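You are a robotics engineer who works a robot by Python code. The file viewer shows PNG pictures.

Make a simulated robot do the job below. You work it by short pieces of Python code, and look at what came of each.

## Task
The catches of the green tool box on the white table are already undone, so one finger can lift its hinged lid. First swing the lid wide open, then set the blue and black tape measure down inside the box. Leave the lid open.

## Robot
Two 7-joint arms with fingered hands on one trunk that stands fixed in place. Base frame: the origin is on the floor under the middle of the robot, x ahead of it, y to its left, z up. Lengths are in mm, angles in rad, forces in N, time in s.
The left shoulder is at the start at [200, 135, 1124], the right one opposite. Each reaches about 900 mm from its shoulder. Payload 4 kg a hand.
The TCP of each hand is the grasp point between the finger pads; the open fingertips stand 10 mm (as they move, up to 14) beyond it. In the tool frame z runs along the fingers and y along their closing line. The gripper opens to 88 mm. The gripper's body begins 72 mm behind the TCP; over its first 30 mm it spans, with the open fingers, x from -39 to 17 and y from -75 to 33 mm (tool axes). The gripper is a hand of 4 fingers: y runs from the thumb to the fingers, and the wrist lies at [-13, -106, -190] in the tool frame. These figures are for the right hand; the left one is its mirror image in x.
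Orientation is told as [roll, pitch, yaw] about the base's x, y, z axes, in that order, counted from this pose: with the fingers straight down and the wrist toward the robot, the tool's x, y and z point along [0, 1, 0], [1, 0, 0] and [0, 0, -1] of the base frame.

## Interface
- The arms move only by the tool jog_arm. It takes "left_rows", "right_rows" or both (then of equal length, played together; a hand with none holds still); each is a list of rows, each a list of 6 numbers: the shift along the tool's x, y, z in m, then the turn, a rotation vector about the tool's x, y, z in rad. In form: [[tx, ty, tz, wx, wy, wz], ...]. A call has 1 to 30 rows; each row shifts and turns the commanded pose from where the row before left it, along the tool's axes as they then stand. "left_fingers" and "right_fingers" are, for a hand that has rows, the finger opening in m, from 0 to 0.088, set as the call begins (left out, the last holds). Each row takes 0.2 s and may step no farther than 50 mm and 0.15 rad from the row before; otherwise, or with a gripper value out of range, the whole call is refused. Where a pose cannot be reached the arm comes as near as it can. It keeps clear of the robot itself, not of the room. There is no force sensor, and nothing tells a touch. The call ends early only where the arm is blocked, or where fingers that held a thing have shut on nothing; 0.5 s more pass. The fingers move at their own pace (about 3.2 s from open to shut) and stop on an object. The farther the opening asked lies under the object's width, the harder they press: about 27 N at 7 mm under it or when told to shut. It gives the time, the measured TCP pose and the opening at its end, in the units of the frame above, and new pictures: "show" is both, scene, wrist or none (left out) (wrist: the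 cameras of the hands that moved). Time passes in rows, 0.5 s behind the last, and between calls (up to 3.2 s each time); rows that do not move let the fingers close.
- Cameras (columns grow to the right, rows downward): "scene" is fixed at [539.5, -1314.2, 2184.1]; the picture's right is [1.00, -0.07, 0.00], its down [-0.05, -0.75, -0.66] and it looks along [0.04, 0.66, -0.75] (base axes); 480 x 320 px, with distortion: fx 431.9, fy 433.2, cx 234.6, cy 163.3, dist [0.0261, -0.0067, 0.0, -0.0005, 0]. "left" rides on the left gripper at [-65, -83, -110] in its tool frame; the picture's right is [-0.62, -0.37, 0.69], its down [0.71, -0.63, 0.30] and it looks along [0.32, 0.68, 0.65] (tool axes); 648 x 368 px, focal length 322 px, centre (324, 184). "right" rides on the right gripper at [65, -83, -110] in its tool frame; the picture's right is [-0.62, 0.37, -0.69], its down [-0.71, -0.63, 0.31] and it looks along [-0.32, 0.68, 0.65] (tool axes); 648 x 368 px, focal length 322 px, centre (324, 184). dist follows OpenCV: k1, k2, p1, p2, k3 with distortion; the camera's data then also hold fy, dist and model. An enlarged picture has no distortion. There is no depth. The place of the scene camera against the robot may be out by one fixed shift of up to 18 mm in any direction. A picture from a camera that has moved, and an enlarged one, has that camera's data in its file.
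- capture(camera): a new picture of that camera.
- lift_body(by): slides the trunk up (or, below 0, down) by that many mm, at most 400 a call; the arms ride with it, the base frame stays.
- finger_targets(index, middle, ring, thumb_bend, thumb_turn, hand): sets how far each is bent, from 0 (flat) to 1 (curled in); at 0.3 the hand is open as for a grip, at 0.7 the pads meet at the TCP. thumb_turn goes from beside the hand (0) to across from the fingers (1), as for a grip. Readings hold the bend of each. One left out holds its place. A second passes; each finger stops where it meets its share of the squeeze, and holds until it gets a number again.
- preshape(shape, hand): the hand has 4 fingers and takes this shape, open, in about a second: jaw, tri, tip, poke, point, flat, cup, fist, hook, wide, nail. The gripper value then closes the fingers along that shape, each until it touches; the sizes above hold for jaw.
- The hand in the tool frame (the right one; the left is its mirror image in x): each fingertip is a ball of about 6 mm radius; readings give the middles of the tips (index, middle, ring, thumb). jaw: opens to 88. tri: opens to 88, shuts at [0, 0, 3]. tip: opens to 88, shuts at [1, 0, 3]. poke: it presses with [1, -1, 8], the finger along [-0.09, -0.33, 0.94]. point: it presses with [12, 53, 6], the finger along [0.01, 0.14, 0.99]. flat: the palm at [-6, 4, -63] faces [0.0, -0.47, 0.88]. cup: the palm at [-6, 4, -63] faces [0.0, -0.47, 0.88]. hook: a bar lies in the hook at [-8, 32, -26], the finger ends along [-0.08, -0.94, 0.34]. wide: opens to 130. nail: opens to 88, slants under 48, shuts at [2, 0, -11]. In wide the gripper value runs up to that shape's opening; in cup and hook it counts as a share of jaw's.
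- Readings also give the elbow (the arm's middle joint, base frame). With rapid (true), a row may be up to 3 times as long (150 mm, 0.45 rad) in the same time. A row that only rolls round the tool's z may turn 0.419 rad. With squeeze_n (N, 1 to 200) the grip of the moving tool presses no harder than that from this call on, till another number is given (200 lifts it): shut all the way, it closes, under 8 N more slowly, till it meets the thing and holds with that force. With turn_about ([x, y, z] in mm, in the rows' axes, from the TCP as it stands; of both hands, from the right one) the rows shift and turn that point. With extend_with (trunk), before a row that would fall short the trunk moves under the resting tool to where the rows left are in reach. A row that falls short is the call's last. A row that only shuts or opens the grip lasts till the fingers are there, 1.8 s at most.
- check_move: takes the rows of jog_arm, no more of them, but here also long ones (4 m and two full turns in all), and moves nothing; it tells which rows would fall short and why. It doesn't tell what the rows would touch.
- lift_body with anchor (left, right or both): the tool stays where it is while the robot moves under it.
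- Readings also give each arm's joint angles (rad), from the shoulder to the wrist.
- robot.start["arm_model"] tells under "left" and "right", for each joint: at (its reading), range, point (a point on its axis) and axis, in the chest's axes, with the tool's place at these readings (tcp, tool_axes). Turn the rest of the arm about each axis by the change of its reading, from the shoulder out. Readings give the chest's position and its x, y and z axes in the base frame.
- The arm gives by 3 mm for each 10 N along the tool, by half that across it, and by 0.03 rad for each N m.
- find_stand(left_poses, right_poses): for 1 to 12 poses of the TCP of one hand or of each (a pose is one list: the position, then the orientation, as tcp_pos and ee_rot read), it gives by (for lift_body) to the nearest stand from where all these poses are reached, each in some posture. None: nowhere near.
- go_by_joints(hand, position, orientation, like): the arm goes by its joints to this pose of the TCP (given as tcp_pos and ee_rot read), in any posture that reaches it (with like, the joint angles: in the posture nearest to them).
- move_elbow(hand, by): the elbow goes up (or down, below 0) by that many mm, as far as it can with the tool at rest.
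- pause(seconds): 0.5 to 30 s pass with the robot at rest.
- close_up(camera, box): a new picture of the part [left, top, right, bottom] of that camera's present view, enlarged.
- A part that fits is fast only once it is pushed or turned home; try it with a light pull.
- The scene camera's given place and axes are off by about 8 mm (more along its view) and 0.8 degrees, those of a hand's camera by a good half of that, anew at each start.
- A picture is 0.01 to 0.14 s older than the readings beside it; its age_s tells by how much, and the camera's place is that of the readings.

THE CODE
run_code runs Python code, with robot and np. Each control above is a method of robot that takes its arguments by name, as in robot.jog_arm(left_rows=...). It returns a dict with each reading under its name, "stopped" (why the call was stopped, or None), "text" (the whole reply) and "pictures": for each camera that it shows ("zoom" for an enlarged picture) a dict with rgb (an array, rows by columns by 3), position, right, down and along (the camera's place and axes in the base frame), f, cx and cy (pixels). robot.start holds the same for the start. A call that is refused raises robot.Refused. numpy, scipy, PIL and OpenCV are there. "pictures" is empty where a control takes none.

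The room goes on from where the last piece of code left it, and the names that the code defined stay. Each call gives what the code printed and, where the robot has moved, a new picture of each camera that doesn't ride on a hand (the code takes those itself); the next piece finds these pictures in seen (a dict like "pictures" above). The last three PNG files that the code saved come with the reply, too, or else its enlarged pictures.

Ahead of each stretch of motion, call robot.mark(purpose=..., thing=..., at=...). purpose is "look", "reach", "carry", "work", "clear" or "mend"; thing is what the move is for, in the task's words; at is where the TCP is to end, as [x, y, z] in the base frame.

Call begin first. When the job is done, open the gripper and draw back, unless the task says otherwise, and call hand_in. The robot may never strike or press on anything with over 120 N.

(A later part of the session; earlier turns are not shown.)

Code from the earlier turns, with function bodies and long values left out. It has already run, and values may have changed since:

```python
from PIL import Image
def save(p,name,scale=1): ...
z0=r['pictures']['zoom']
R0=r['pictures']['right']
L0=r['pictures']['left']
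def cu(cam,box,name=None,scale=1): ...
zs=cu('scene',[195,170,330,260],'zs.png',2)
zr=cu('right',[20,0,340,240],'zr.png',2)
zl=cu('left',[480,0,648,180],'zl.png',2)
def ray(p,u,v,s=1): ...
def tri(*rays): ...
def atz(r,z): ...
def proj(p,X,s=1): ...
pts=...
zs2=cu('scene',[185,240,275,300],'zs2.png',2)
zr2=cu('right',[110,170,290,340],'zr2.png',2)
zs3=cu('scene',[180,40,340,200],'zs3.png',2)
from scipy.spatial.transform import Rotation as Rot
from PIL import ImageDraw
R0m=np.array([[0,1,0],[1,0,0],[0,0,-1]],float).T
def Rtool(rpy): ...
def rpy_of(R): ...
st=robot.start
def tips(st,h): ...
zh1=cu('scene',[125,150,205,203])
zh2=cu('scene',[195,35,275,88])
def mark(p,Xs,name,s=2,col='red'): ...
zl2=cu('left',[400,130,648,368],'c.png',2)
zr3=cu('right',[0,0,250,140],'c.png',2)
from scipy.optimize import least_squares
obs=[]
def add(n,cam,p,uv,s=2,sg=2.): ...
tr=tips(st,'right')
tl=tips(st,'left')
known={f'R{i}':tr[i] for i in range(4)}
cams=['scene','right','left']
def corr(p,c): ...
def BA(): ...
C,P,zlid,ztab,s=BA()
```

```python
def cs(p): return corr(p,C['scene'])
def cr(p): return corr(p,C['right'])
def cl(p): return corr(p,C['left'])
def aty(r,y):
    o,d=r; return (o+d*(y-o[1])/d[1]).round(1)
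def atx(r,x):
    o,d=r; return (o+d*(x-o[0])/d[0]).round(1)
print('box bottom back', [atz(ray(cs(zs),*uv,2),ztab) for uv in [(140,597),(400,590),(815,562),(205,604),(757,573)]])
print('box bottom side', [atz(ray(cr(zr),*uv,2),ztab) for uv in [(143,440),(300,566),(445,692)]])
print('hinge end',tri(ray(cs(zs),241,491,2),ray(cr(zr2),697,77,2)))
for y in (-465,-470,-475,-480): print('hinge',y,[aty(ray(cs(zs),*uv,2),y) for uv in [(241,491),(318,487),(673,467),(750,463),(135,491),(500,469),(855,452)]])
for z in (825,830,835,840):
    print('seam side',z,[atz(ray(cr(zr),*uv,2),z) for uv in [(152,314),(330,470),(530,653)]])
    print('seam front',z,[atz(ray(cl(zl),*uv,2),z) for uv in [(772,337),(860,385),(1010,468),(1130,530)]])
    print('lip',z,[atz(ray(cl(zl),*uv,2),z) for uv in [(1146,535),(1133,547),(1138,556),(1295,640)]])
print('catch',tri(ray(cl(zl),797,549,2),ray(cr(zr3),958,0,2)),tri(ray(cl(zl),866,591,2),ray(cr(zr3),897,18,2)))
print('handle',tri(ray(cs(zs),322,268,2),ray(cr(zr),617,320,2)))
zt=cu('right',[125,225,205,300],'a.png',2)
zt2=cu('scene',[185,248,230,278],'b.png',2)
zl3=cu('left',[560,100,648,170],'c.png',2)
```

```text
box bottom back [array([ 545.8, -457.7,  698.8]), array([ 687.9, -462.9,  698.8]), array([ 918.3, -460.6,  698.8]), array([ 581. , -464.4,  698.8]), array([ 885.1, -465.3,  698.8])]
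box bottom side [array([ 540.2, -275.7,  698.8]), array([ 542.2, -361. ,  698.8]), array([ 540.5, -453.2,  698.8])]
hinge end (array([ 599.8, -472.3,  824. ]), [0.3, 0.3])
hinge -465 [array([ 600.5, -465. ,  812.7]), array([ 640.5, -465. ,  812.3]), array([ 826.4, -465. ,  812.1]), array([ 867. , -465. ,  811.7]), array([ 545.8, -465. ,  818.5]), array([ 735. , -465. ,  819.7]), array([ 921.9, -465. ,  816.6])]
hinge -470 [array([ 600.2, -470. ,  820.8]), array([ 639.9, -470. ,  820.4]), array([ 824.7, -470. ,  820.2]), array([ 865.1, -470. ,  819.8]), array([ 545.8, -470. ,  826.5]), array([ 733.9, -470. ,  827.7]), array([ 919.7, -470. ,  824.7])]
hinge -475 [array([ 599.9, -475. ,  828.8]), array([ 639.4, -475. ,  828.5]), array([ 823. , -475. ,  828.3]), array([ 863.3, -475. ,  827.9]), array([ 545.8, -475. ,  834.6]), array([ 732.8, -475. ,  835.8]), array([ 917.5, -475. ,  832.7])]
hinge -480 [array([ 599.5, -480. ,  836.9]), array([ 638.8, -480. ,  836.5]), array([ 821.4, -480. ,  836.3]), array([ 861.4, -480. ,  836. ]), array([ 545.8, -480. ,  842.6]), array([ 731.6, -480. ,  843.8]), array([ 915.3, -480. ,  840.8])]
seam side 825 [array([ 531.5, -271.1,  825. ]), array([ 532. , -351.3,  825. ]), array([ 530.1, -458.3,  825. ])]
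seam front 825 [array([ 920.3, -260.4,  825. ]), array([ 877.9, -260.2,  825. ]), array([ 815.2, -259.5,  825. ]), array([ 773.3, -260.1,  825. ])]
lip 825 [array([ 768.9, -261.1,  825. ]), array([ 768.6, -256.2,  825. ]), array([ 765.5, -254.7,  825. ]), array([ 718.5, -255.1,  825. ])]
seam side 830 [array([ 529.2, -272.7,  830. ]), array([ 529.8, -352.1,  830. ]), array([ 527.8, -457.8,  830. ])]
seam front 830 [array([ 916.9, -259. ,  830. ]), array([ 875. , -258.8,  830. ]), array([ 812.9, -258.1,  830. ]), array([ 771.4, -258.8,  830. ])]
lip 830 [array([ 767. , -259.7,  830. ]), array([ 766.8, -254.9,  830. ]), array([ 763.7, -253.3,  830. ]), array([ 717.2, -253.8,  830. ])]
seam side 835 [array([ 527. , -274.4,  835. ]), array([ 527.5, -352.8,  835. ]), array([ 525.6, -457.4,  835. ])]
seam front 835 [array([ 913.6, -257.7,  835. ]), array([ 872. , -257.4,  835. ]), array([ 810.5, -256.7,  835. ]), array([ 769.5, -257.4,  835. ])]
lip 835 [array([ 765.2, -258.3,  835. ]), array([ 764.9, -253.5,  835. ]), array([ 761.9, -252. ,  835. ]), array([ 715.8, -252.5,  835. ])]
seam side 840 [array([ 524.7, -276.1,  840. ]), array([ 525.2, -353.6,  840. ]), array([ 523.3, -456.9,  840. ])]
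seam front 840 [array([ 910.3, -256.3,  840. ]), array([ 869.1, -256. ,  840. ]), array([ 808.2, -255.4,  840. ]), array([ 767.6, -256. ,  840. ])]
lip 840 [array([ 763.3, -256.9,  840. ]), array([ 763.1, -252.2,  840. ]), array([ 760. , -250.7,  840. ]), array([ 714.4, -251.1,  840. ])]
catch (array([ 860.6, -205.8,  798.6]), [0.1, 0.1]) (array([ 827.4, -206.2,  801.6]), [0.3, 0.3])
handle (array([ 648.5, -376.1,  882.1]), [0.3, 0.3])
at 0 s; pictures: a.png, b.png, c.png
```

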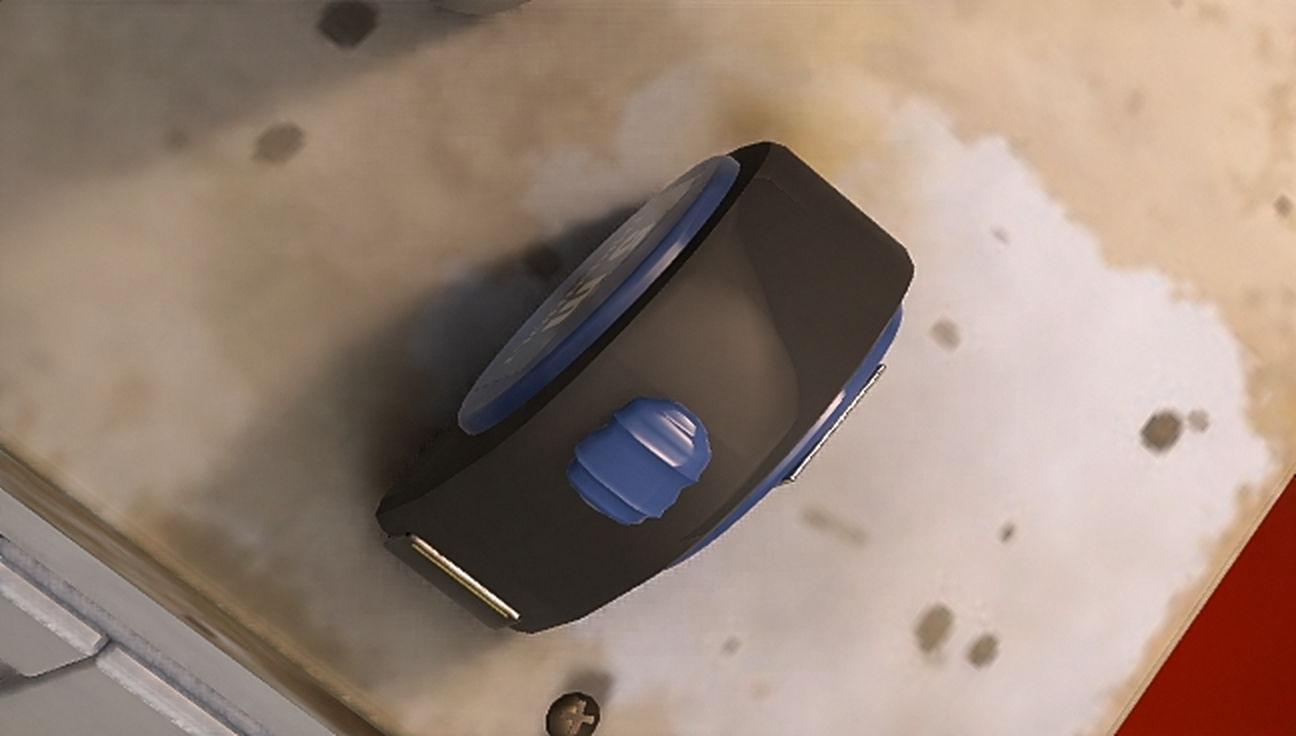

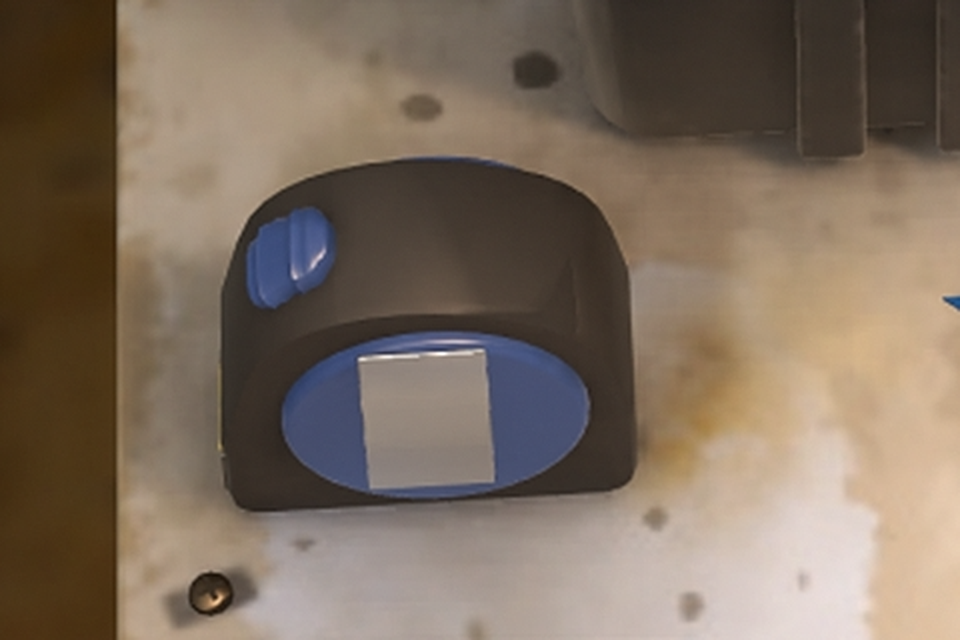

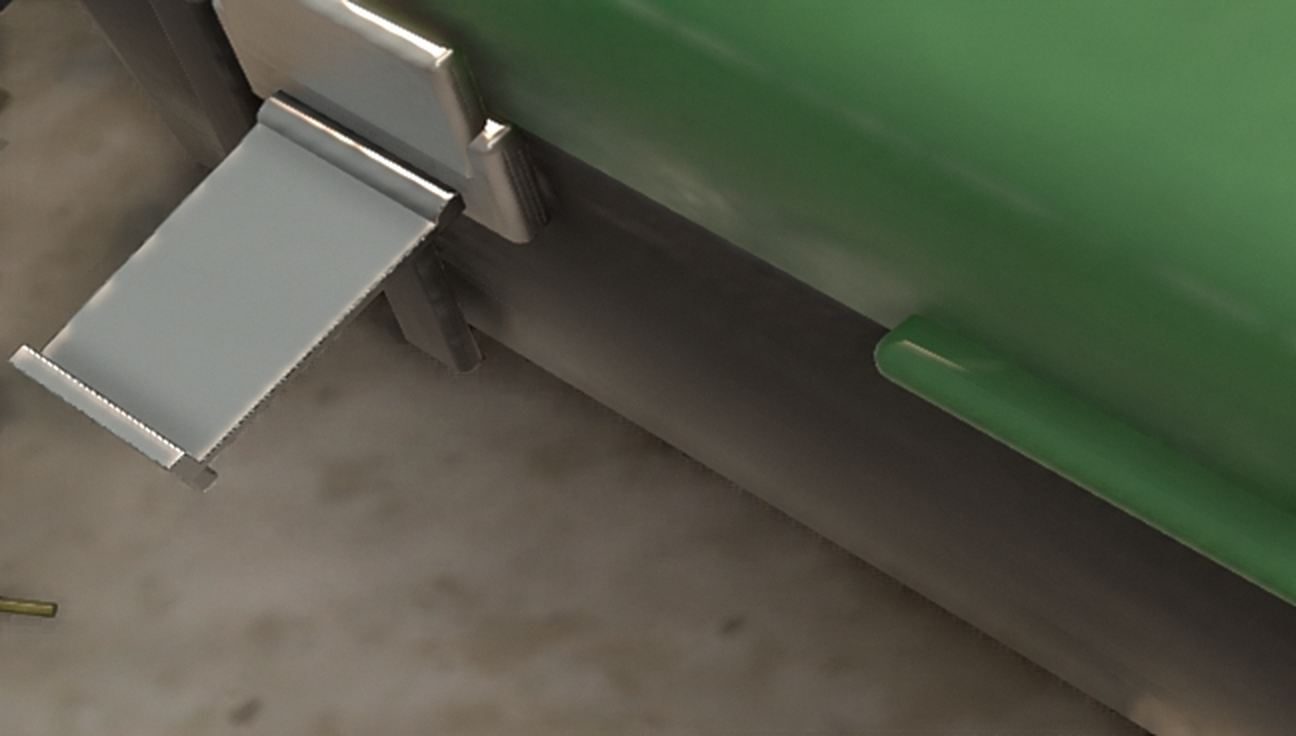

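```python
print('tube end',tri(ray(cs(zs3),410,385,2),ray(cl(zl2),710,612,2)))
print('board corner',tri(ray(cs(zs3),628,279,2),ray(cl(zl2),298,333,2)))
print('connector',tri(ray(cs(zs3),386,499,2),ray(cl(zl2),958,583,2)))
zb=tri(ray(cs(zs3),628,279,2),ray(cl(zl2),298,333,2))[0][2]
print('board near corner',atz(ray(cs(zs3),166,312,2),zb))
print('clip top',tri(ray(cs(zt2),358,356,2),ray(cr(zt),790,481,2)),tri(ray(cs(zt2),485,350,2),ray(cr(zt),884,367,2)))
print('button',tri(ray(cs(zt2),305,245,2),ray(cr(zt),655,440,2)))
print('tape bottom',[atz(ray(cs(zt2),*uv,2),ztab) for uv in [(240,511),(625,489)]],[atz(ray(cr(zt),*uv,2),ztab+3) for uv in [(378,520),(525,632)]])
print('top',tri(ray(cs(zt2),420,162,2),ray(cr(zt),690,265,2)),tri(ray(cs(zt2),425,316,2),ray(cr(zt),830,395,2)))
from scipy.spatial.transform import Slerp
def pose(st,h): return np.array(st[h+'_tcp_pos'],float),Rtool(st[h+'_ee_rot'])
def rows_from(p,R,poses):
    rows=[]
    for q,Q in poses:
        rows.append([float(v) for v in np.r_[R.T@(q-p)/1000,Rot.from_matrix(R.T@Q).as_rotvec()]]); p,R=q,Q
    return rows
def stat(rows):
    a=np.array(rows); return len(a),np.linalg.norm(a[:,:3],axis=1).max()*1000,np.linalg.norm(a[:,3:],axis=1).max()
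tipL=np.array([-12,53,6.])
H=np.array([-471,823.])
def Lpose(tip,roll,yaw=0):
    R=Rtool([np.radians(roll),0,np.radians(yaw)]); return np.array(tip,float)-R@tipL,R
plan=[Lpose([745,-200,900],-62),Lpose([745,-254,815],-65),Lpose([745,-275,850],-65)]
for th,ro in [(30,-60),(50,-52),(70,-44),(90,-36),(105,-30)]:
    t=np.radians(th); plan.append(Lpose([740,H[0]+195*np.cos(t),H[1]+195*np.sin(t)],ro))
print(robot.check_move(left_rows=rows_from(*pose(st,'left'),plan))['text'])
```

```text
tube end (array([697.6,  73.7, 805.1]), [0.7, 0.7])
board corner (array([958. , 176.1, 863.8]), [3.8, 3.8])
connector (array([664.6,  -9.4, 706.4]), [0.2, 0.2])
board near corner [426.5 147.1 863.8]
clip top (array([ 496.8, -533.5,  759.5]), [0.4, 0.4]) (array([ 518.6, -533.6,  759.2]), [0.3, 0.3])
button (array([ 488.3, -513.3,  762.7]), [0.3, 0.3])
tape bottom [array([ 473.6, -528.9,  698.8]), array([ 541.5, -529.2,  698.8])] [array([ 472.9, -500.8,  701.8]), array([ 472.9, -529.5,  701.8])]
top (array([ 509. , -499.8,  765.5]), [0.2, 0.2]) (array([ 508.6, -528.9,  763.7]), [0.3, 0.3])
every row is in reach
left fingertips at the last pose, as now bent (base frame): [[735.0, -513.0, 1013.0], [736.0, -501.0, 1005.0], [736.0, -487.0, 1000.0], [636.0, -508.0, 1011.0]]
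at 0 s; pictures: scene
```

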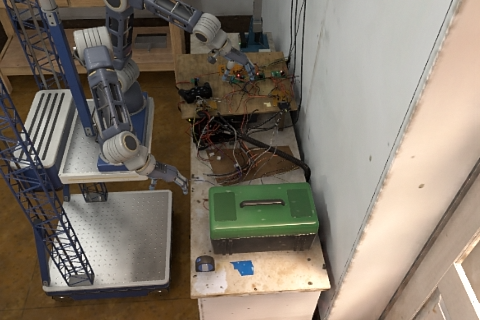

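```python
def ease(n):
    t=np.arange(1,n+1)/n
    w=np.minimum(1,np.minimum(np.arange(n)+.7,n-np.arange(n)-.3)/3.); return np.cumsum(w)/w.sum()
def line(a,b,n,off=np.zeros(3)):
    sl=Slerp([0,1],Rot.from_matrix([a[1],b[1]])); pa=a[0]+a[1]@off; pb=b[0]+b[1]@off
    out=[]
    for s in np.clip(ease(n),0,1):
        R=sl(s).as_matrix(); out.append((pa+(pb-pa)*s-R@off,R))
    return out
goal=Lpose([745,-226,817],-65)
robot.mark(purpose='reach',thing='lid of the green tool box',at=[float(v) for v in goal[0]])
st=robot.preshape(shape='point',hand='left')
print(st['left_fingertips'],st['left_bend'])
tipL=np.array(st['left_fingertips'][0]); goal=Lpose([745,-226,817],-65)
rows=rows_from(*pose(st,'left'),line(pose(st,'left'),goal,14,tipL)); print(stat(rows))
st=robot.jog_arm(left_rows=rows,show='wrist')
print(st['text']); print(tips(st,'left'))
L1=st['pictures']['left']; st1=st
mark(cl(L1),[[769,-253,826],[695,-253,826],[769,-261,831],[695,-261,831],tips(st,'left')[0]],'a.png')
```

```text
[[-10.5, 54.6, -1.0], [7.8, -7.0, -43.0], [21.1, -8.9, -49.1], [-16.2, 27.5, -22.6]] [0.28, 0.96, 0.97, 0.99, 0.6]
(14, np.float64(40.34439187097064), np.float64(0.09960224401317545))
clock: 5.7
left_tcp_pos: [690.2, -222.3, 808.7]
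left_ee_rot: [-1.135, 0.001, 0.001]
left_finger_gap: 80.6
left_shape: point
left_bend: [0.29, 1.0, 1.0, 0.99, 0.87]
left_fingertips: [[-10.9, 53.5, -0.6], [8.4, -6.0, -48.5], [21.4, -8.1, -52.3], [-14.7, 26.1, -21.8]]
left_joint angles: [-0.108, 1.344, 0.394, 1.766, -0.536, -0.969, 0.974]
left_elbow: [556.5, 80.2, 1172.9]
right_tcp_pos: [416.1, -482.7, 1154.5]
right_ee_rot: [0.0, 0.001, 0.001]
right_finger_gap: 88.0
right_shape: jaw
right_bend: [0.3, 0.3, 0.3, 0.3, 0.97]
right_fingertips: [[4.2, 48.4, 1.8], [-9.0, 49.5, 2.7], [-23.2, 49.9, 0.4], [-0.1, -50.0, 1.3]]
right_joint angles: [1.192, 0.129, -0.094, 1.979, 0.778, 0.988, -1.714]
right_elbow: [230.1, -213.3, 1474.6]
left joints allow a turn about the tool's z of: [5.061, -3.491]
trunk travel left (down, up): [-579.0, 191.0]
chest position: [201.7, -0.4, 1124.4]
chest axes: [[1.0, 0.0, -0.0014], [0.0, 1.0, 0.0004], [0.0014, -0.0004, 1.0]]
[[ 743.7141 -226.3038  818.781 ]
 [ 684.1654 -174.7932  821.5645]
 [ 682.0462 -165.8628  811.3858]
 [ 716.3089 -208.7168  831.2024]]
at 6 s; pictures: scene, a.png
```

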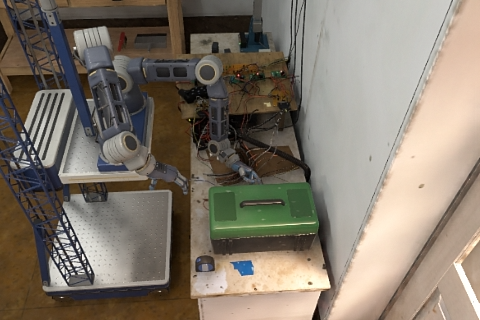

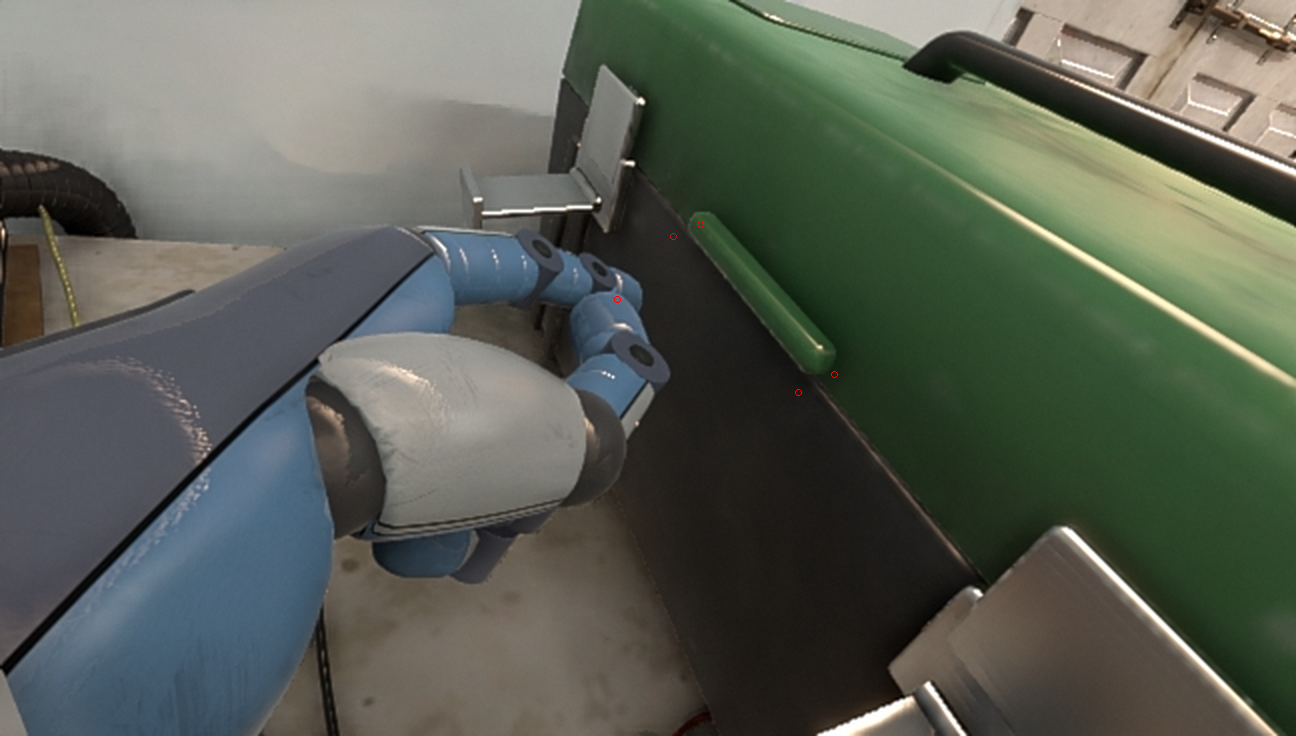

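```python
r=robot.close_up(camera='left',box=[220,20,460,200]); zl4=r['pictures']['zoom']; print(r.get('left_fingertips'),r.get('left_bend'),r.get('left_tcp_pos'))
save(zl4,'a.png',2)
zl5=cu('left',[270,95,450,200],'b.png',2)
zs4=cu('scene',[205,140,285,193]); mark(cs(zs4),tips(st,'left'),'c.png')
```

```text
None None None
at 6 s; pictures: a.png, b.png, c.png
```

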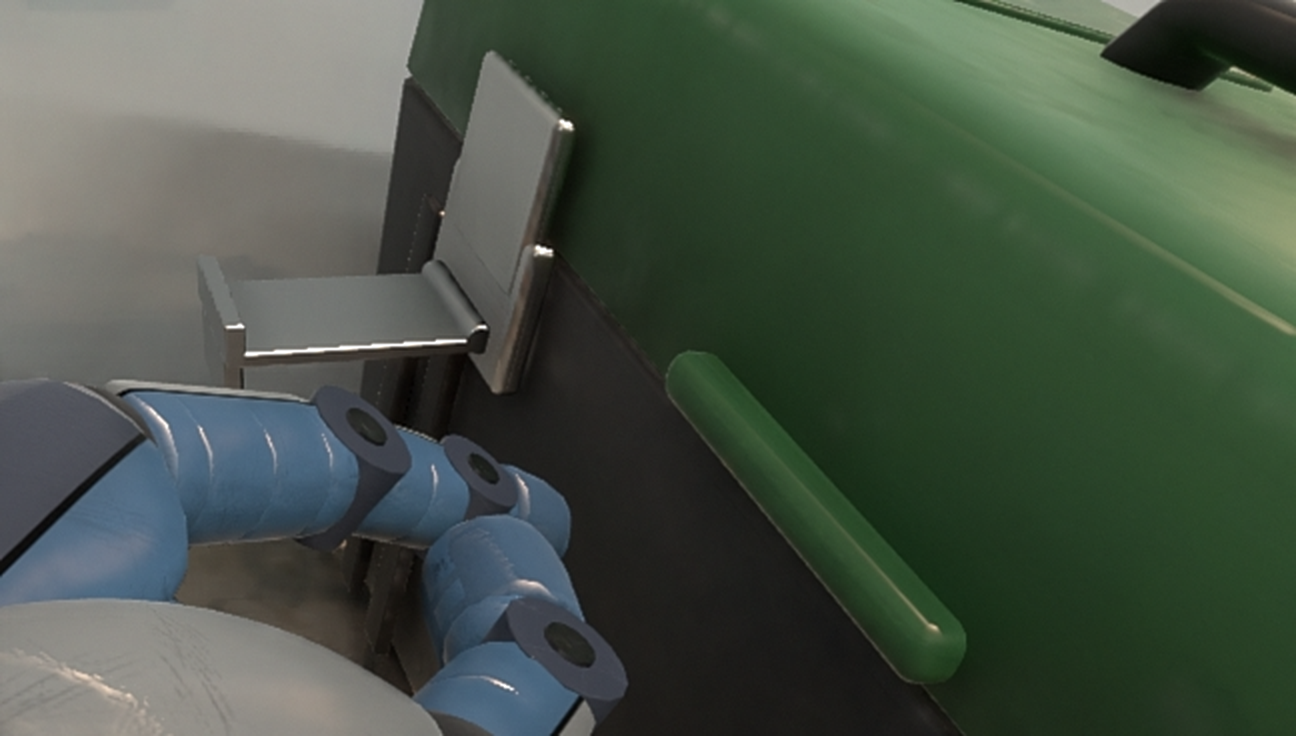

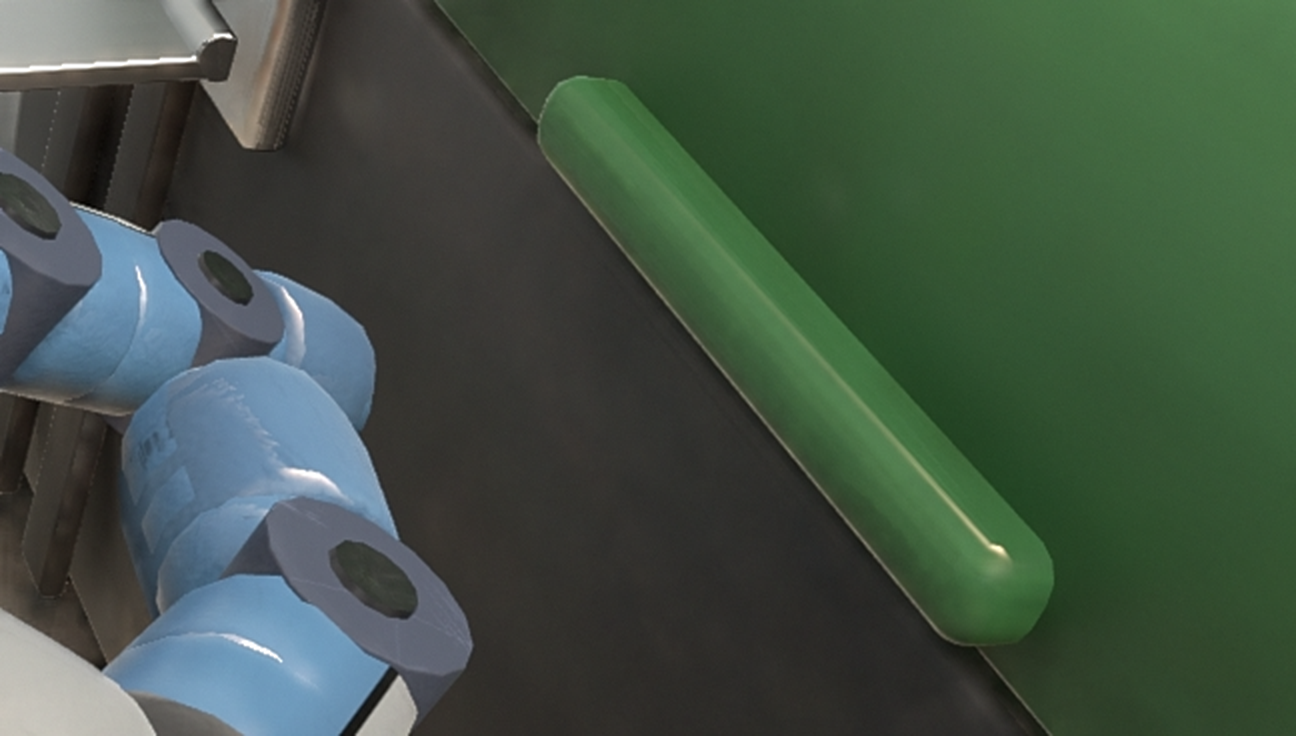

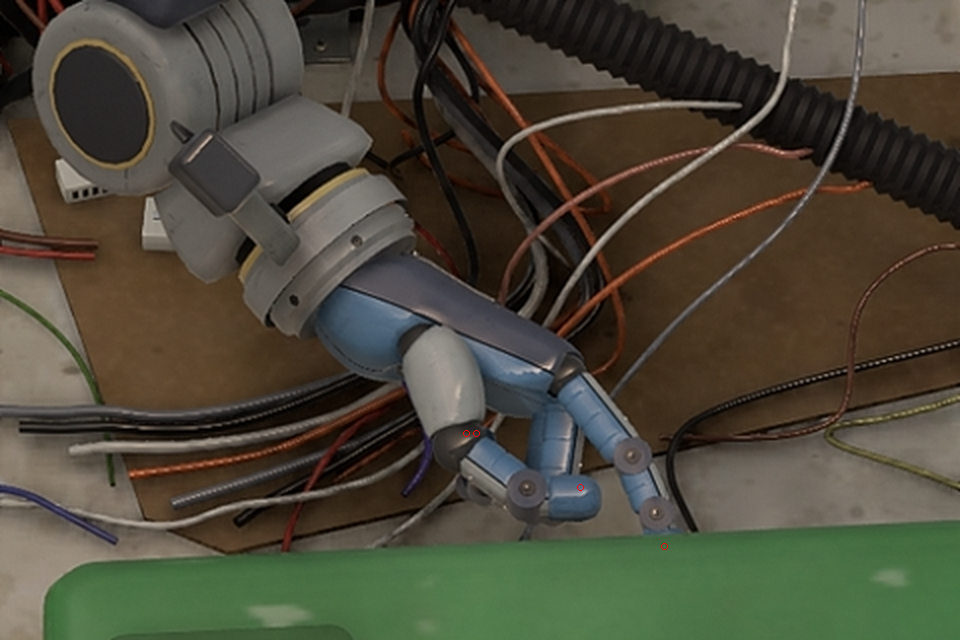

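```python
for i,(a,b) in enumerate([((565,124),(441,55)),((541,251),(493,130)),((503,392),(522,241)),((478,339),(452,210)),((234,328),(176,462)),((207,257),(18,353))]):
    add(f'c{i}','left',zl4,a,sg=3); add(f'c{i}','left',zl3,b,sg=4)
add('c4','right',zr3,(900,19),sg=4)
t1=tips(st,'left'); known['Lt']=t1[3]; known['Li']=t1[0]
add('Li','left',zl5,(297,365),sg=15)
C,P,zlid,ztab,s=BA(); print(C,zlid,ztab,s.cost,np.abs(s.fun).max())
for n in P:
    if n[0] in 'cL' or n=='T_3': print(n,P[n].round(1))
print('lip far',tri(ray(cl(zl5),570,85,2),ray(cl(zl3),895,340,2)))
def yz(r1,r2): # lines along X: intersect in the y-z plane
    (o1,d1),(o2,d2)=r1,r2
    t=np.linalg.solve(np.array([d1[1:],-d2[1:]]).T,(o2-o1)[1:]); return (o1+t[0]*d1).round(1),(o2+t[1]*d2).round(1)
print('seam',yz(ray(cl(zl5),485,62,2),ray(cl(zl3),760,261,2)),yz(ray(cl(zl5),1020,700,2),ray(cl(zl3),760,261,2)),yz(ray(cl(L1),960,552,2),ray(cl(zl3),760,261,2)))
print('lip top root',yz(ray(cl(zl5),700,168,2),ray(cl(zl3),1100,420,2)))
print('lip lower outline',yz(ray(cl(zl5),660,297,2),ray(cl(zl3),1100,495,2)))
print('hinge end',tri(ray(cs(zs),241,491,2),ray(cr(zr2),697,77,2)))
print(proj(cl(zl5),t1[0],2),proj(cl(zl5),t1[3],2), np.linalg.norm(t1[0]-cl(zl5)['position'])/zl5['f']/2)
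print('clip top',tri(ray(cs(zt2),358,356,2),ray(cr(zt),790,481,2)),tri(ray(cs(zt2),485,350,2),ray(cr(zt),884,367,2)))
```

```text
{'scene': array([ 5.4381,  1.5474,  1.6819,  0.0112,  0.0109, -0.0043]), 'right': array([ 0.3623,  1.8715, -1.0447,  0.0031, -0.0001,  0.0039]), 'left': array([-1.6849,  4.0831,  6.6685, -0.0034,  0.0013,  0.0001])} 881.1699910911195 700.3420191047469 13.495994470041369 2.222819106925709
L_p1 [ 554.6 -302.5  881.3]
L_p2 [ 630.  -301.6  881.1]
L_p3 [ 628.4 -428.1  881.1]
L_p4 [ 553.7 -426.7  881.1]
L_q1 [ 834.8 -302.2  881.2]
L_q2 [ 909.4 -302.8  881.1]
L_q3 [ 908.1 -428.3  881. ]
L_q4 [ 833.3 -426.7  881.3]
L_spotA [ 805.6 -291.3  881.1]
L_spotB [ 849.8 -361.1  882.1]
L_spotC [ 716.9 -391.4  880.9]
L_spotD [ 726.8 -431.5  880.9]
L_spotE [ 608.6 -294.6  881.2]
T_3 [ 468.5 -543.3  700.3]
c0 [ 824.8 -256.7  848.5]
c1 [ 823.  -257.8  826.5]
c2 [ 821.1 -255.3  798.9]
c3 [ 828.1 -252.1  806. ]
c4 [ 828.8 -206.2  803.2]
c5 [ 857.9 -206.5  803.8]
lip far (array([ 764.8, -256.1,  835.3]), [0.1, 0.1])
seam (array([ 784. , -258.9,  828. ]), array([ 785.6, -258.9,  828. ])) (array([ 693.5, -259.1,  827. ]), array([ 786. , -259.1,  827. ])) (array([ 648. , -259.4,  826. ]), array([ 786.4, -259.4,  826. ]))
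lip top root (array([ 746.6, -258.4,  837.6]), array([ 742. , -258.4,  837.6]))
lip lower outline (array([ 739. , -253.5,  830. ]), array([ 738.1, -253.5,  830. ]))
hinge end (array([ 599.8, -471.8,  825.3]), [0.3, 0.3])
[291.1477 374.493 ] [232.6063 444.9266] 0.07821954813161847
clip top (array([ 497. , -532.8,  760.8]), [0.4, 0.4]) (array([ 518.7, -532.9,  760.5]), [0.3, 0.3])
at 6 s; pictures: none, as the robot has not moved
```

```python
H=np.array([-471,826.])
tipL=np.array(st['left_fingertips'][0])
def arc(th):
    r=np.interp(th,[0,4,14,30,50,120],[217,216.5,209.5,207,201,199]); n=-4
    t=np.radians(th)
    tip=[742,H[0]+r*np.cos(t)-n*np.sin(t),H[1]+r*np.sin(t)+n*np.cos(t)]
    return Lpose(tip,-68+36*(max(th,0)/100)**1.5,-10)
under=Lpose([742,-253.7,818],-68,-10)
robot.mark(purpose='reach',thing='lid of the green tool box',at=[float(v) for v in under[0]])
rows=rows_from(*pose(st,'left'),line(pose(st,'left'),under,5,tipL)); print(stat(rows))
st=robot.jog_arm(left_rows=rows,show='wrist'); print(st['stopped'],tips(st,'left')[0],st['left_fingertips'])
save(st['pictures']['left'],'a.png',2)
zz=cu('left',[270,95,450,200],'b.png',2)
```

```text
(5, np.float64(6.716299311282793), np.float64(0.06587362997857646))
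None [ 740.8711 -253.1149  817.162 ] [[-10.7, 52.6, -1.0], [8.4, -6.0, -48.5], [21.4, -8.1, -52.3], [-14.7, 26.1, -21.8]]
at 7 s; pictures: scene, a.png, b.png
```

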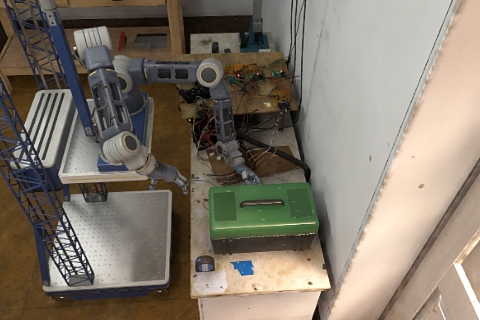

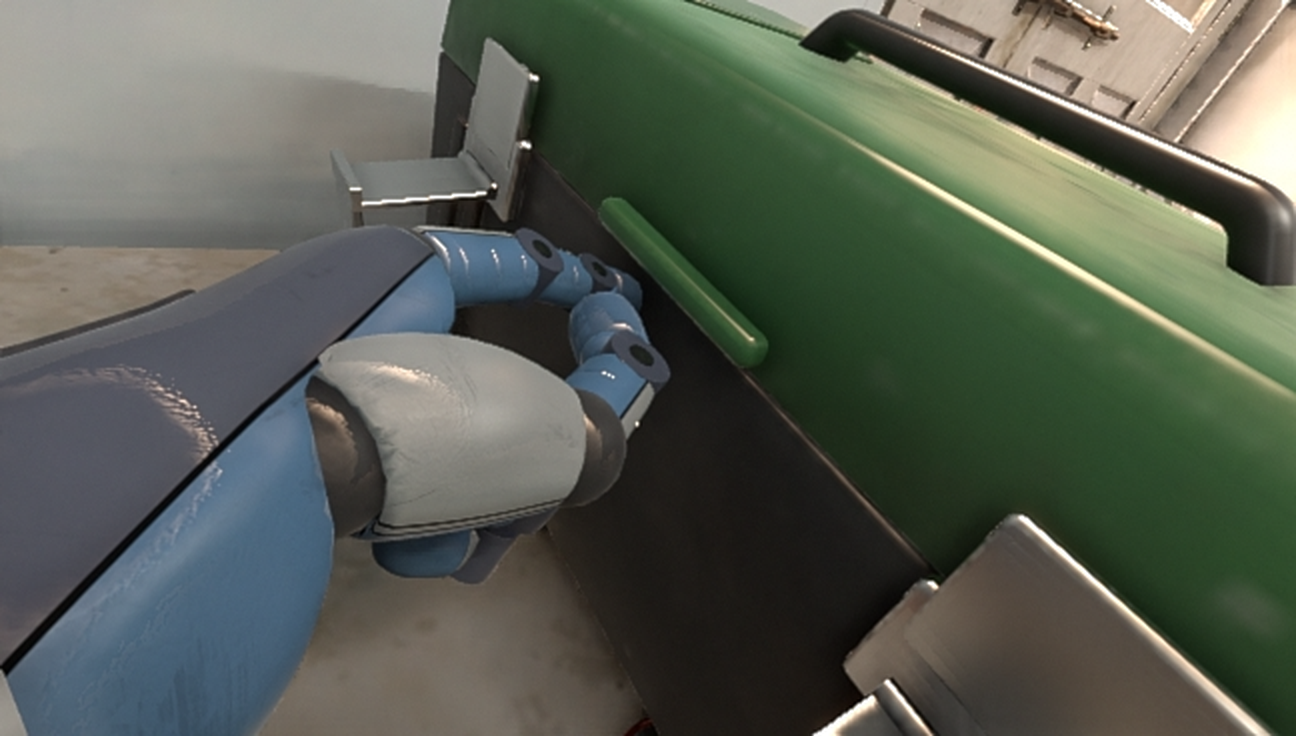

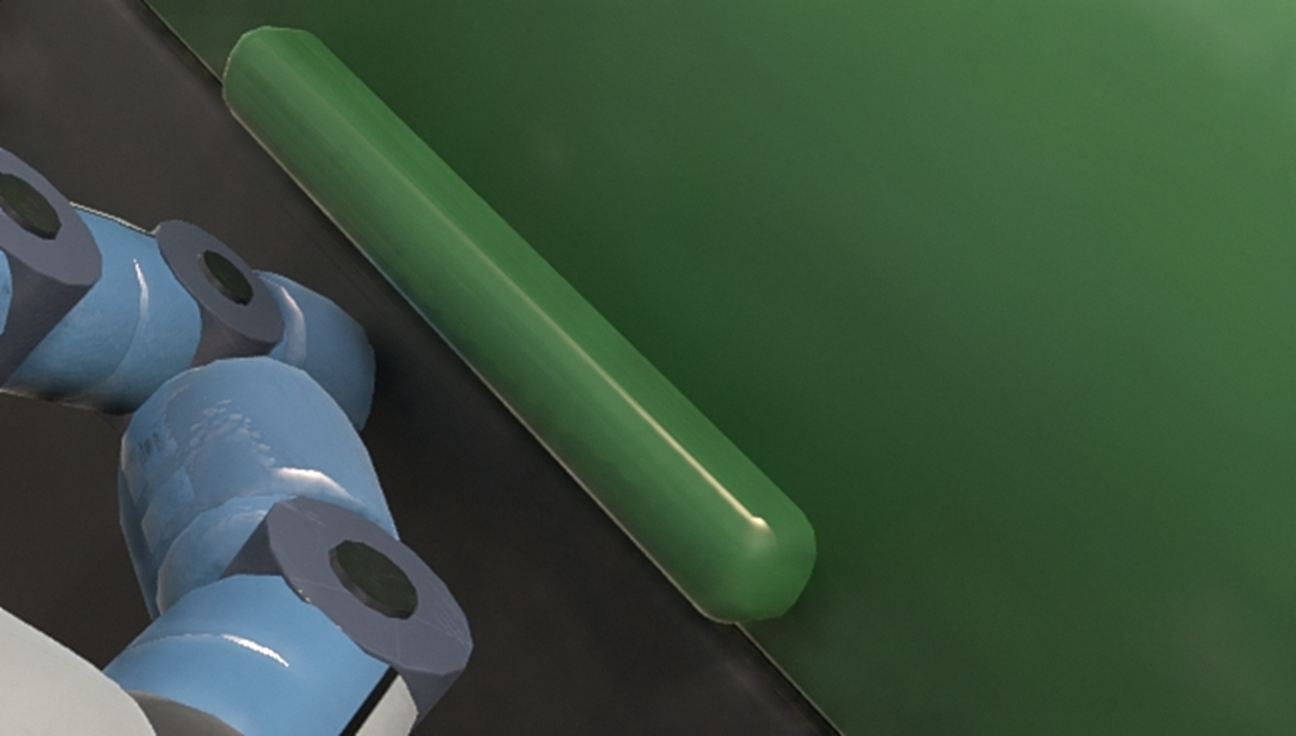

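```python
print('seam',yz(ray(cl(zz),785,675,2),ray(cl(zl3),760,261,2)))
def arc(th):
    r=np.interp(th,[0,4,14,30,50,120],[216.3,216,209.5,207,201,199]); n=-4
    t=np.radians(th)
    tip=[742,H[0]+r*np.cos(t)-n*np.sin(t),H[1]+r*np.sin(t)+n*np.cos(t)]
    return Lpose(tip,-68+36*(max(th,0)/100)**1.5,-10)
ps=[arc(t) for t in [0,1.3,3,5,7.5,10.5,14,17.5,20]]
robot.mark(purpose='work',thing='lid of the green tool box',at=[float(v) for v in arc(100)[0]])
rows=rows_from(*pose(st,'left'),ps); print(stat(rows))
st=robot.jog_arm(left_rows=rows,show='wrist'); print(st['stopped'],tips(st,'left')[0],st['left_fingertips'])
save(st['pictures']['left'],'a.png',2)
zz=cu('right',[20,0,340,240],'b.png',2)
```

```text
seam (array([ 693.9, -259.3,  826.3]), array([ 786.3, -259.3,  826.3]))
(9, np.float64(13.023703962077283), np.float64(0.013084449972045196))
None [ 741.3154 -274.9295  895.4445] [[-12.1, 52.2, 0.6], [8.4, -6.0, -48.5], [21.4, -8.1, -52.3], [-14.7, 26.1, -21.8]]
at 9 s; pictures: scene, a.png, b.png
```

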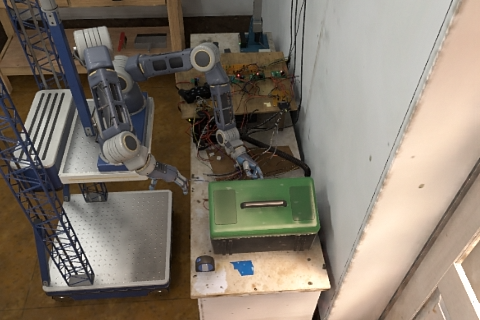

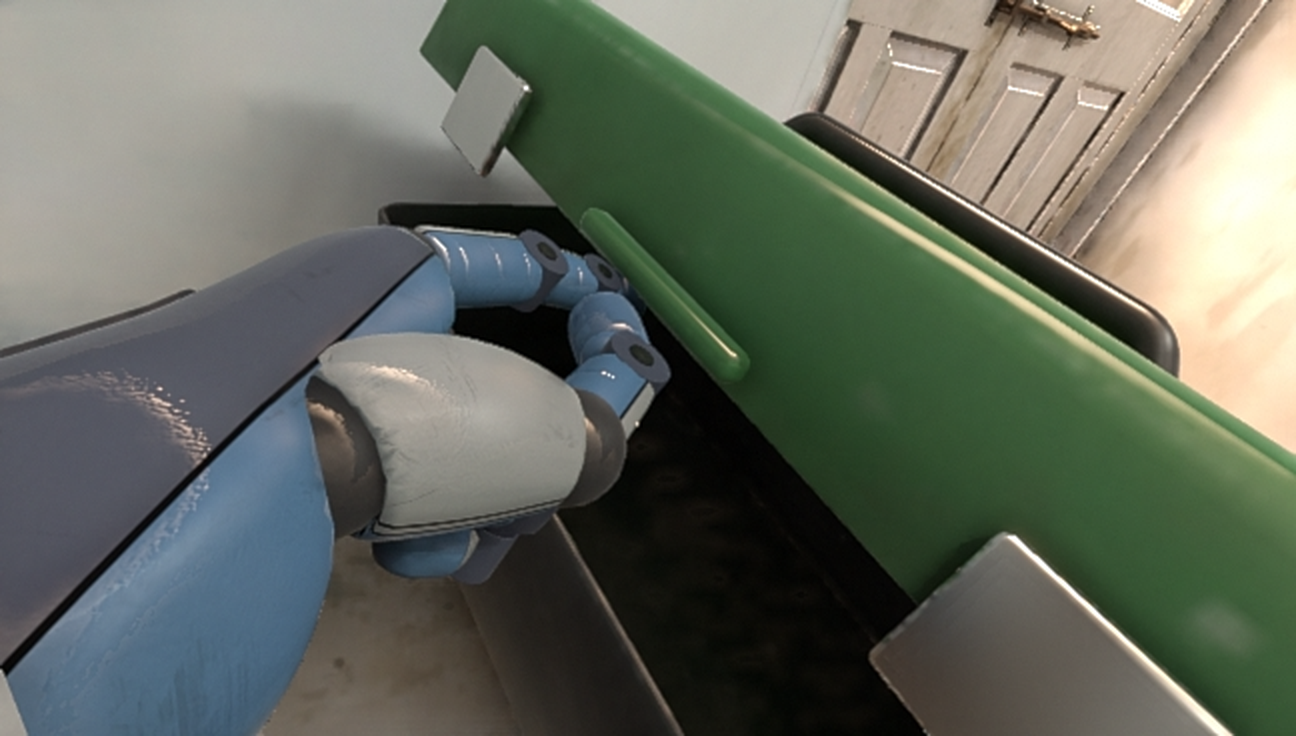

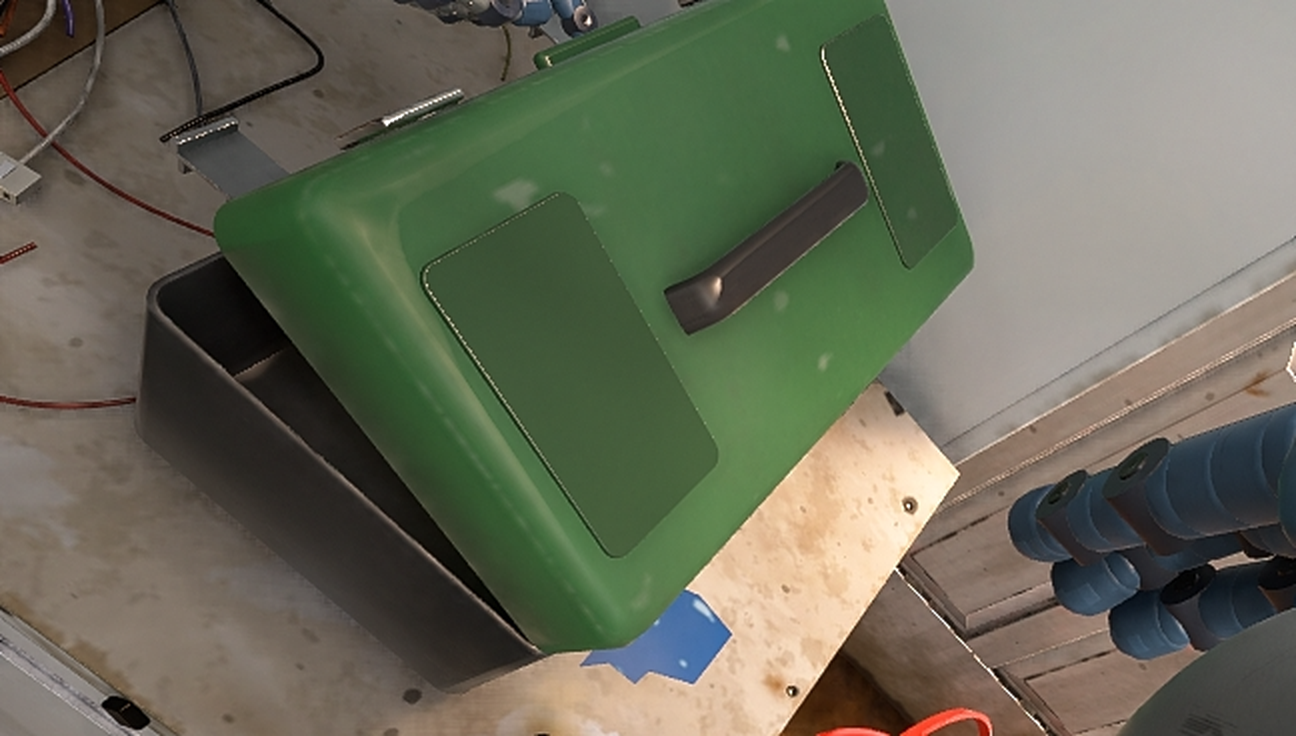

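```python
ps=[arc(t) for t in [23,27,32,37,42,47,52,57,62,66,70,73.5,77,80,83,85]]
rows=rows_from(*pose(st,'left'),ps); print(stat(rows))
print(robot.check_move(left_rows=rows)['text'][:200])
st=robot.jog_arm(left_rows=rows,show='wrist'); print(st['stopped'],tips(st,'left')[0],st['left_fingertips'],st['left_elbow'],st['left_joint angles'])
L2=st['pictures']['left']; save(L2,'a.png',2)
R2=robot.capture(camera='right')['pictures']['right']; save(R2,'b.png',2)
```

```text
(16, np.float64(18.03641806156772), np.float64(0.03634692347877539))
every row is in reach
left fingertips at the last pose, as now bent (base frame): [[738.0, -452.0, 1023.0], [689.0, -396.0, 1048.0], [689.0, -383.0, 1043.0], [714.0, -436.0, 1042.0]]
None [ 738.9144 -452.8388 1022.905 ] [[-12.2, 53.0, 0.2], [8.4, -6.0, -48.5], [21.4, -8.1, -52.3], [-14.7, 26.1, -21.8]] [423.7, -73.9, 1316.0] [-0.74, 0.909, 0.113, 1.311, -0.183, 0.014, 1.011]
at 13 s; pictures: scene, a.png, b.png
```

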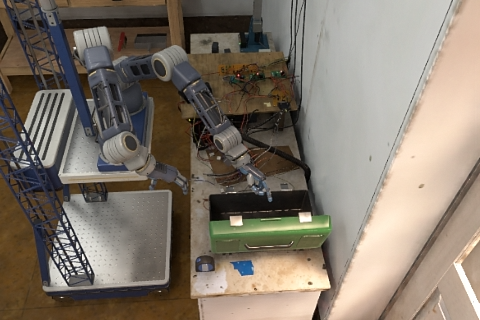

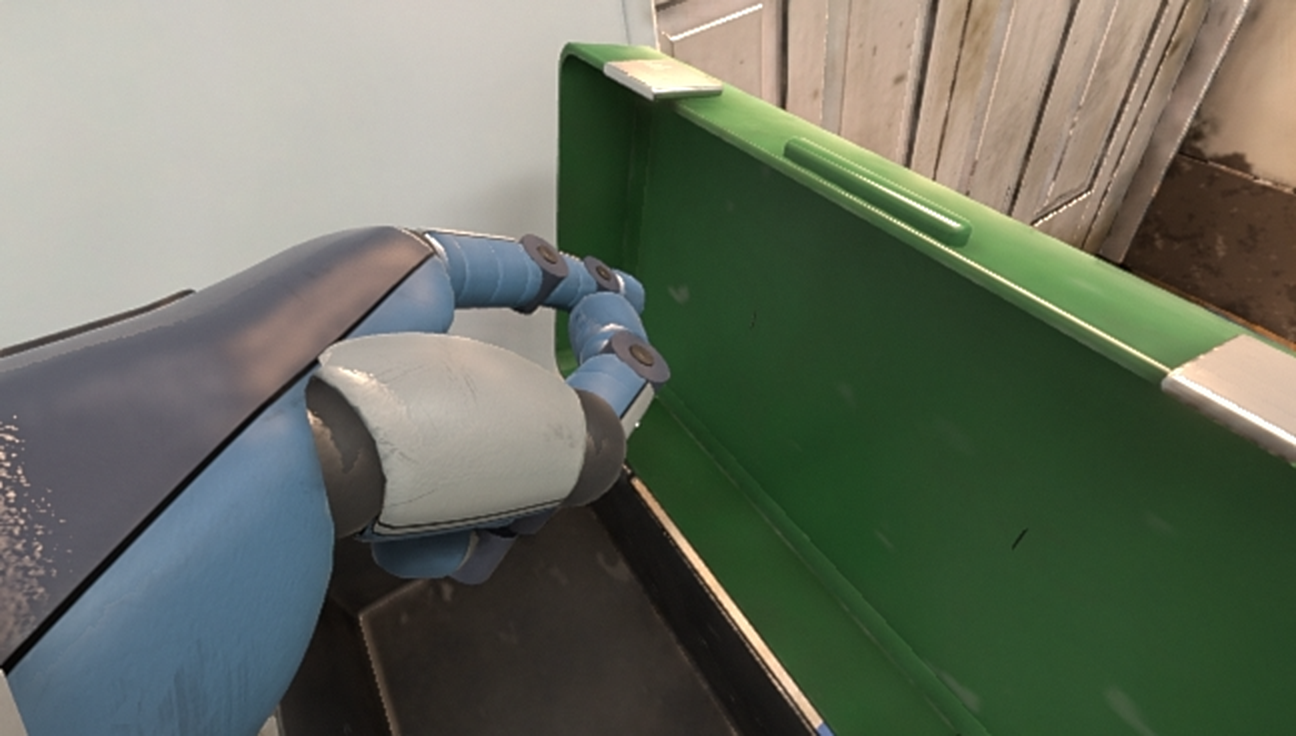

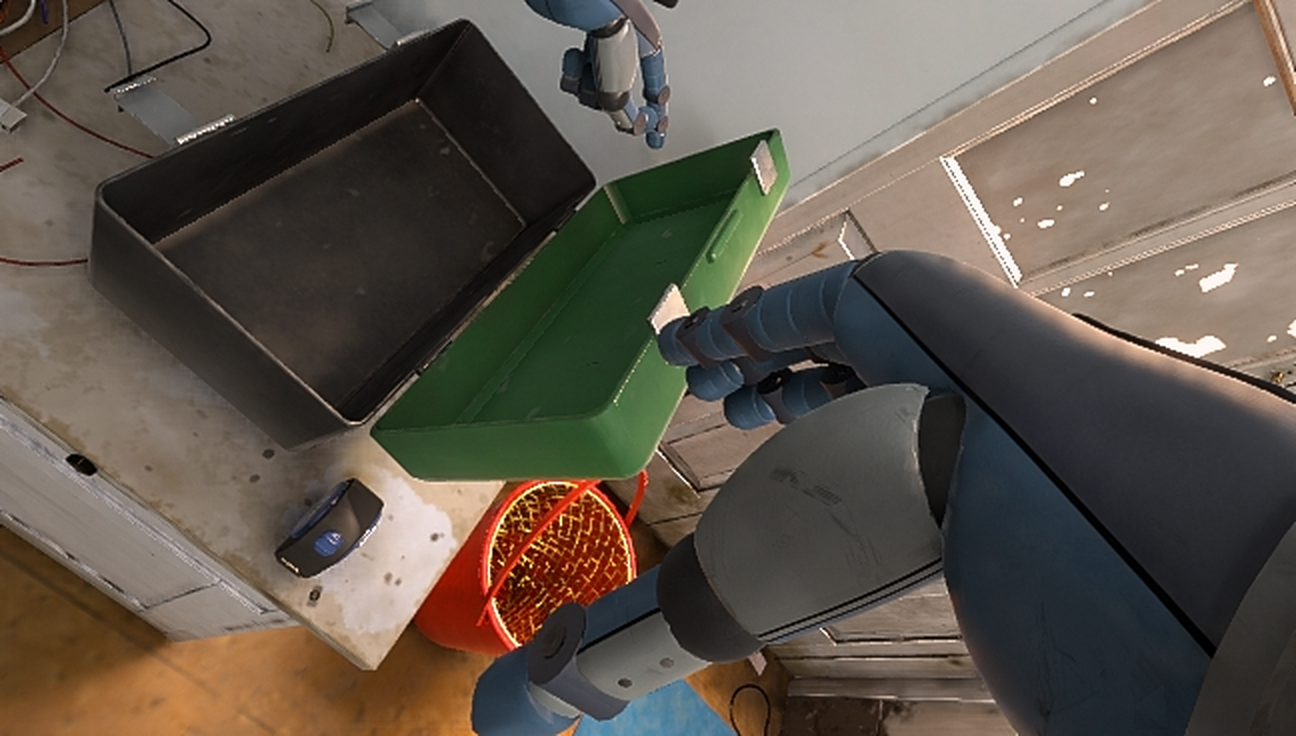

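```python
R3=robot.capture(camera='right')['pictures']['right']; L3=robot.capture(camera='left')['pictures']['left']
print('change',np.abs(R3['rgb'].astype(int)-R2['rgb']).mean())
X=tri(ray(cl(L2),960,233,2),ray(cr(R2),712,257,2)); print('lip',X, np.degrees(np.arctan2(X[0][2]-H[1],X[0][1]-H[0]))-2)
print('floor corner',tri(ray(cl(L2),360,614,2),ray(cr(R2),418,99,2)))
def lidpt(x,r,n,th):
    t=np.radians(th); return [x,H[0]+r*np.cos(t)-n*np.sin(t),H[1]+r*np.sin(t)+n*np.cos(t)]
th=np.degrees(np.arctan2(X[0][2]-H[1],X[0][1]-H[0]))-2
mark(cr(R3),[lidpt(x,r,n,th) for x in (530,932) for r in (3,212) for n in (1,55)]+[[x,y,827] for x in (530,932) for y in (-259,-468)]+[[x,y,704] for x in (543,918) for y in (-272,-456)]+list(tips(st,'left')),'a.png')
zz=cu('scene',[170,160,350,310],'b.png',2)
def Rgrip(t,yaw=0):
    t=np.radians(t); R=np.array([[np.cos(t),0,np.sin(t)],[0,-1,0],[np.sin(t),0,-np.cos(t)]]).T
    return Rot.from_euler('z',yaw,degrees=True).as_matrix()@R
G=np.array([511,-514,741.]); RG=Rgrip(35)
pl=[(G-RG[:,2]*200,RG),(G-RG[:,2]*70,RG),(G,RG),(G+[-45,0,40],RG),(G+[-45,20,180],RG),(np.array([720,-365,920.]),Rgrip(35,35)),(np.array([720,-365,744.]),Rgrip(35,35))]
print(robot.check_move(right_rows=rows_from(*pose(st,'right'),pl))['text'])
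```

```text
change 4.437569891751655
lip (array([ 701.6, -535.3, 1024.8]), [0.0, 0.0]) 105.92331553410476
floor corner (array([ 941.5, -269.2,  686. ]), [2.1, 2.1])
right hand would fall short: row 2, 3, 4, 5, 6, 7 (row 2: joint 5 at its end (1 is at the shoulder); short by 19.0 mm and 0.0 rad; another posture of the arm reaches the last pose; with extend_with the robot looks for a place from which the rows are in reach)
right fingertips at the last pose, as now bent (base frame): [[750.0, -403.0, 746.0], [742.0, -410.0, 737.0], [731.0, -417.0, 732.0], [690.0, -324.0, 744.0]]
at 13 s; pictures: scene, a.png, b.png
```

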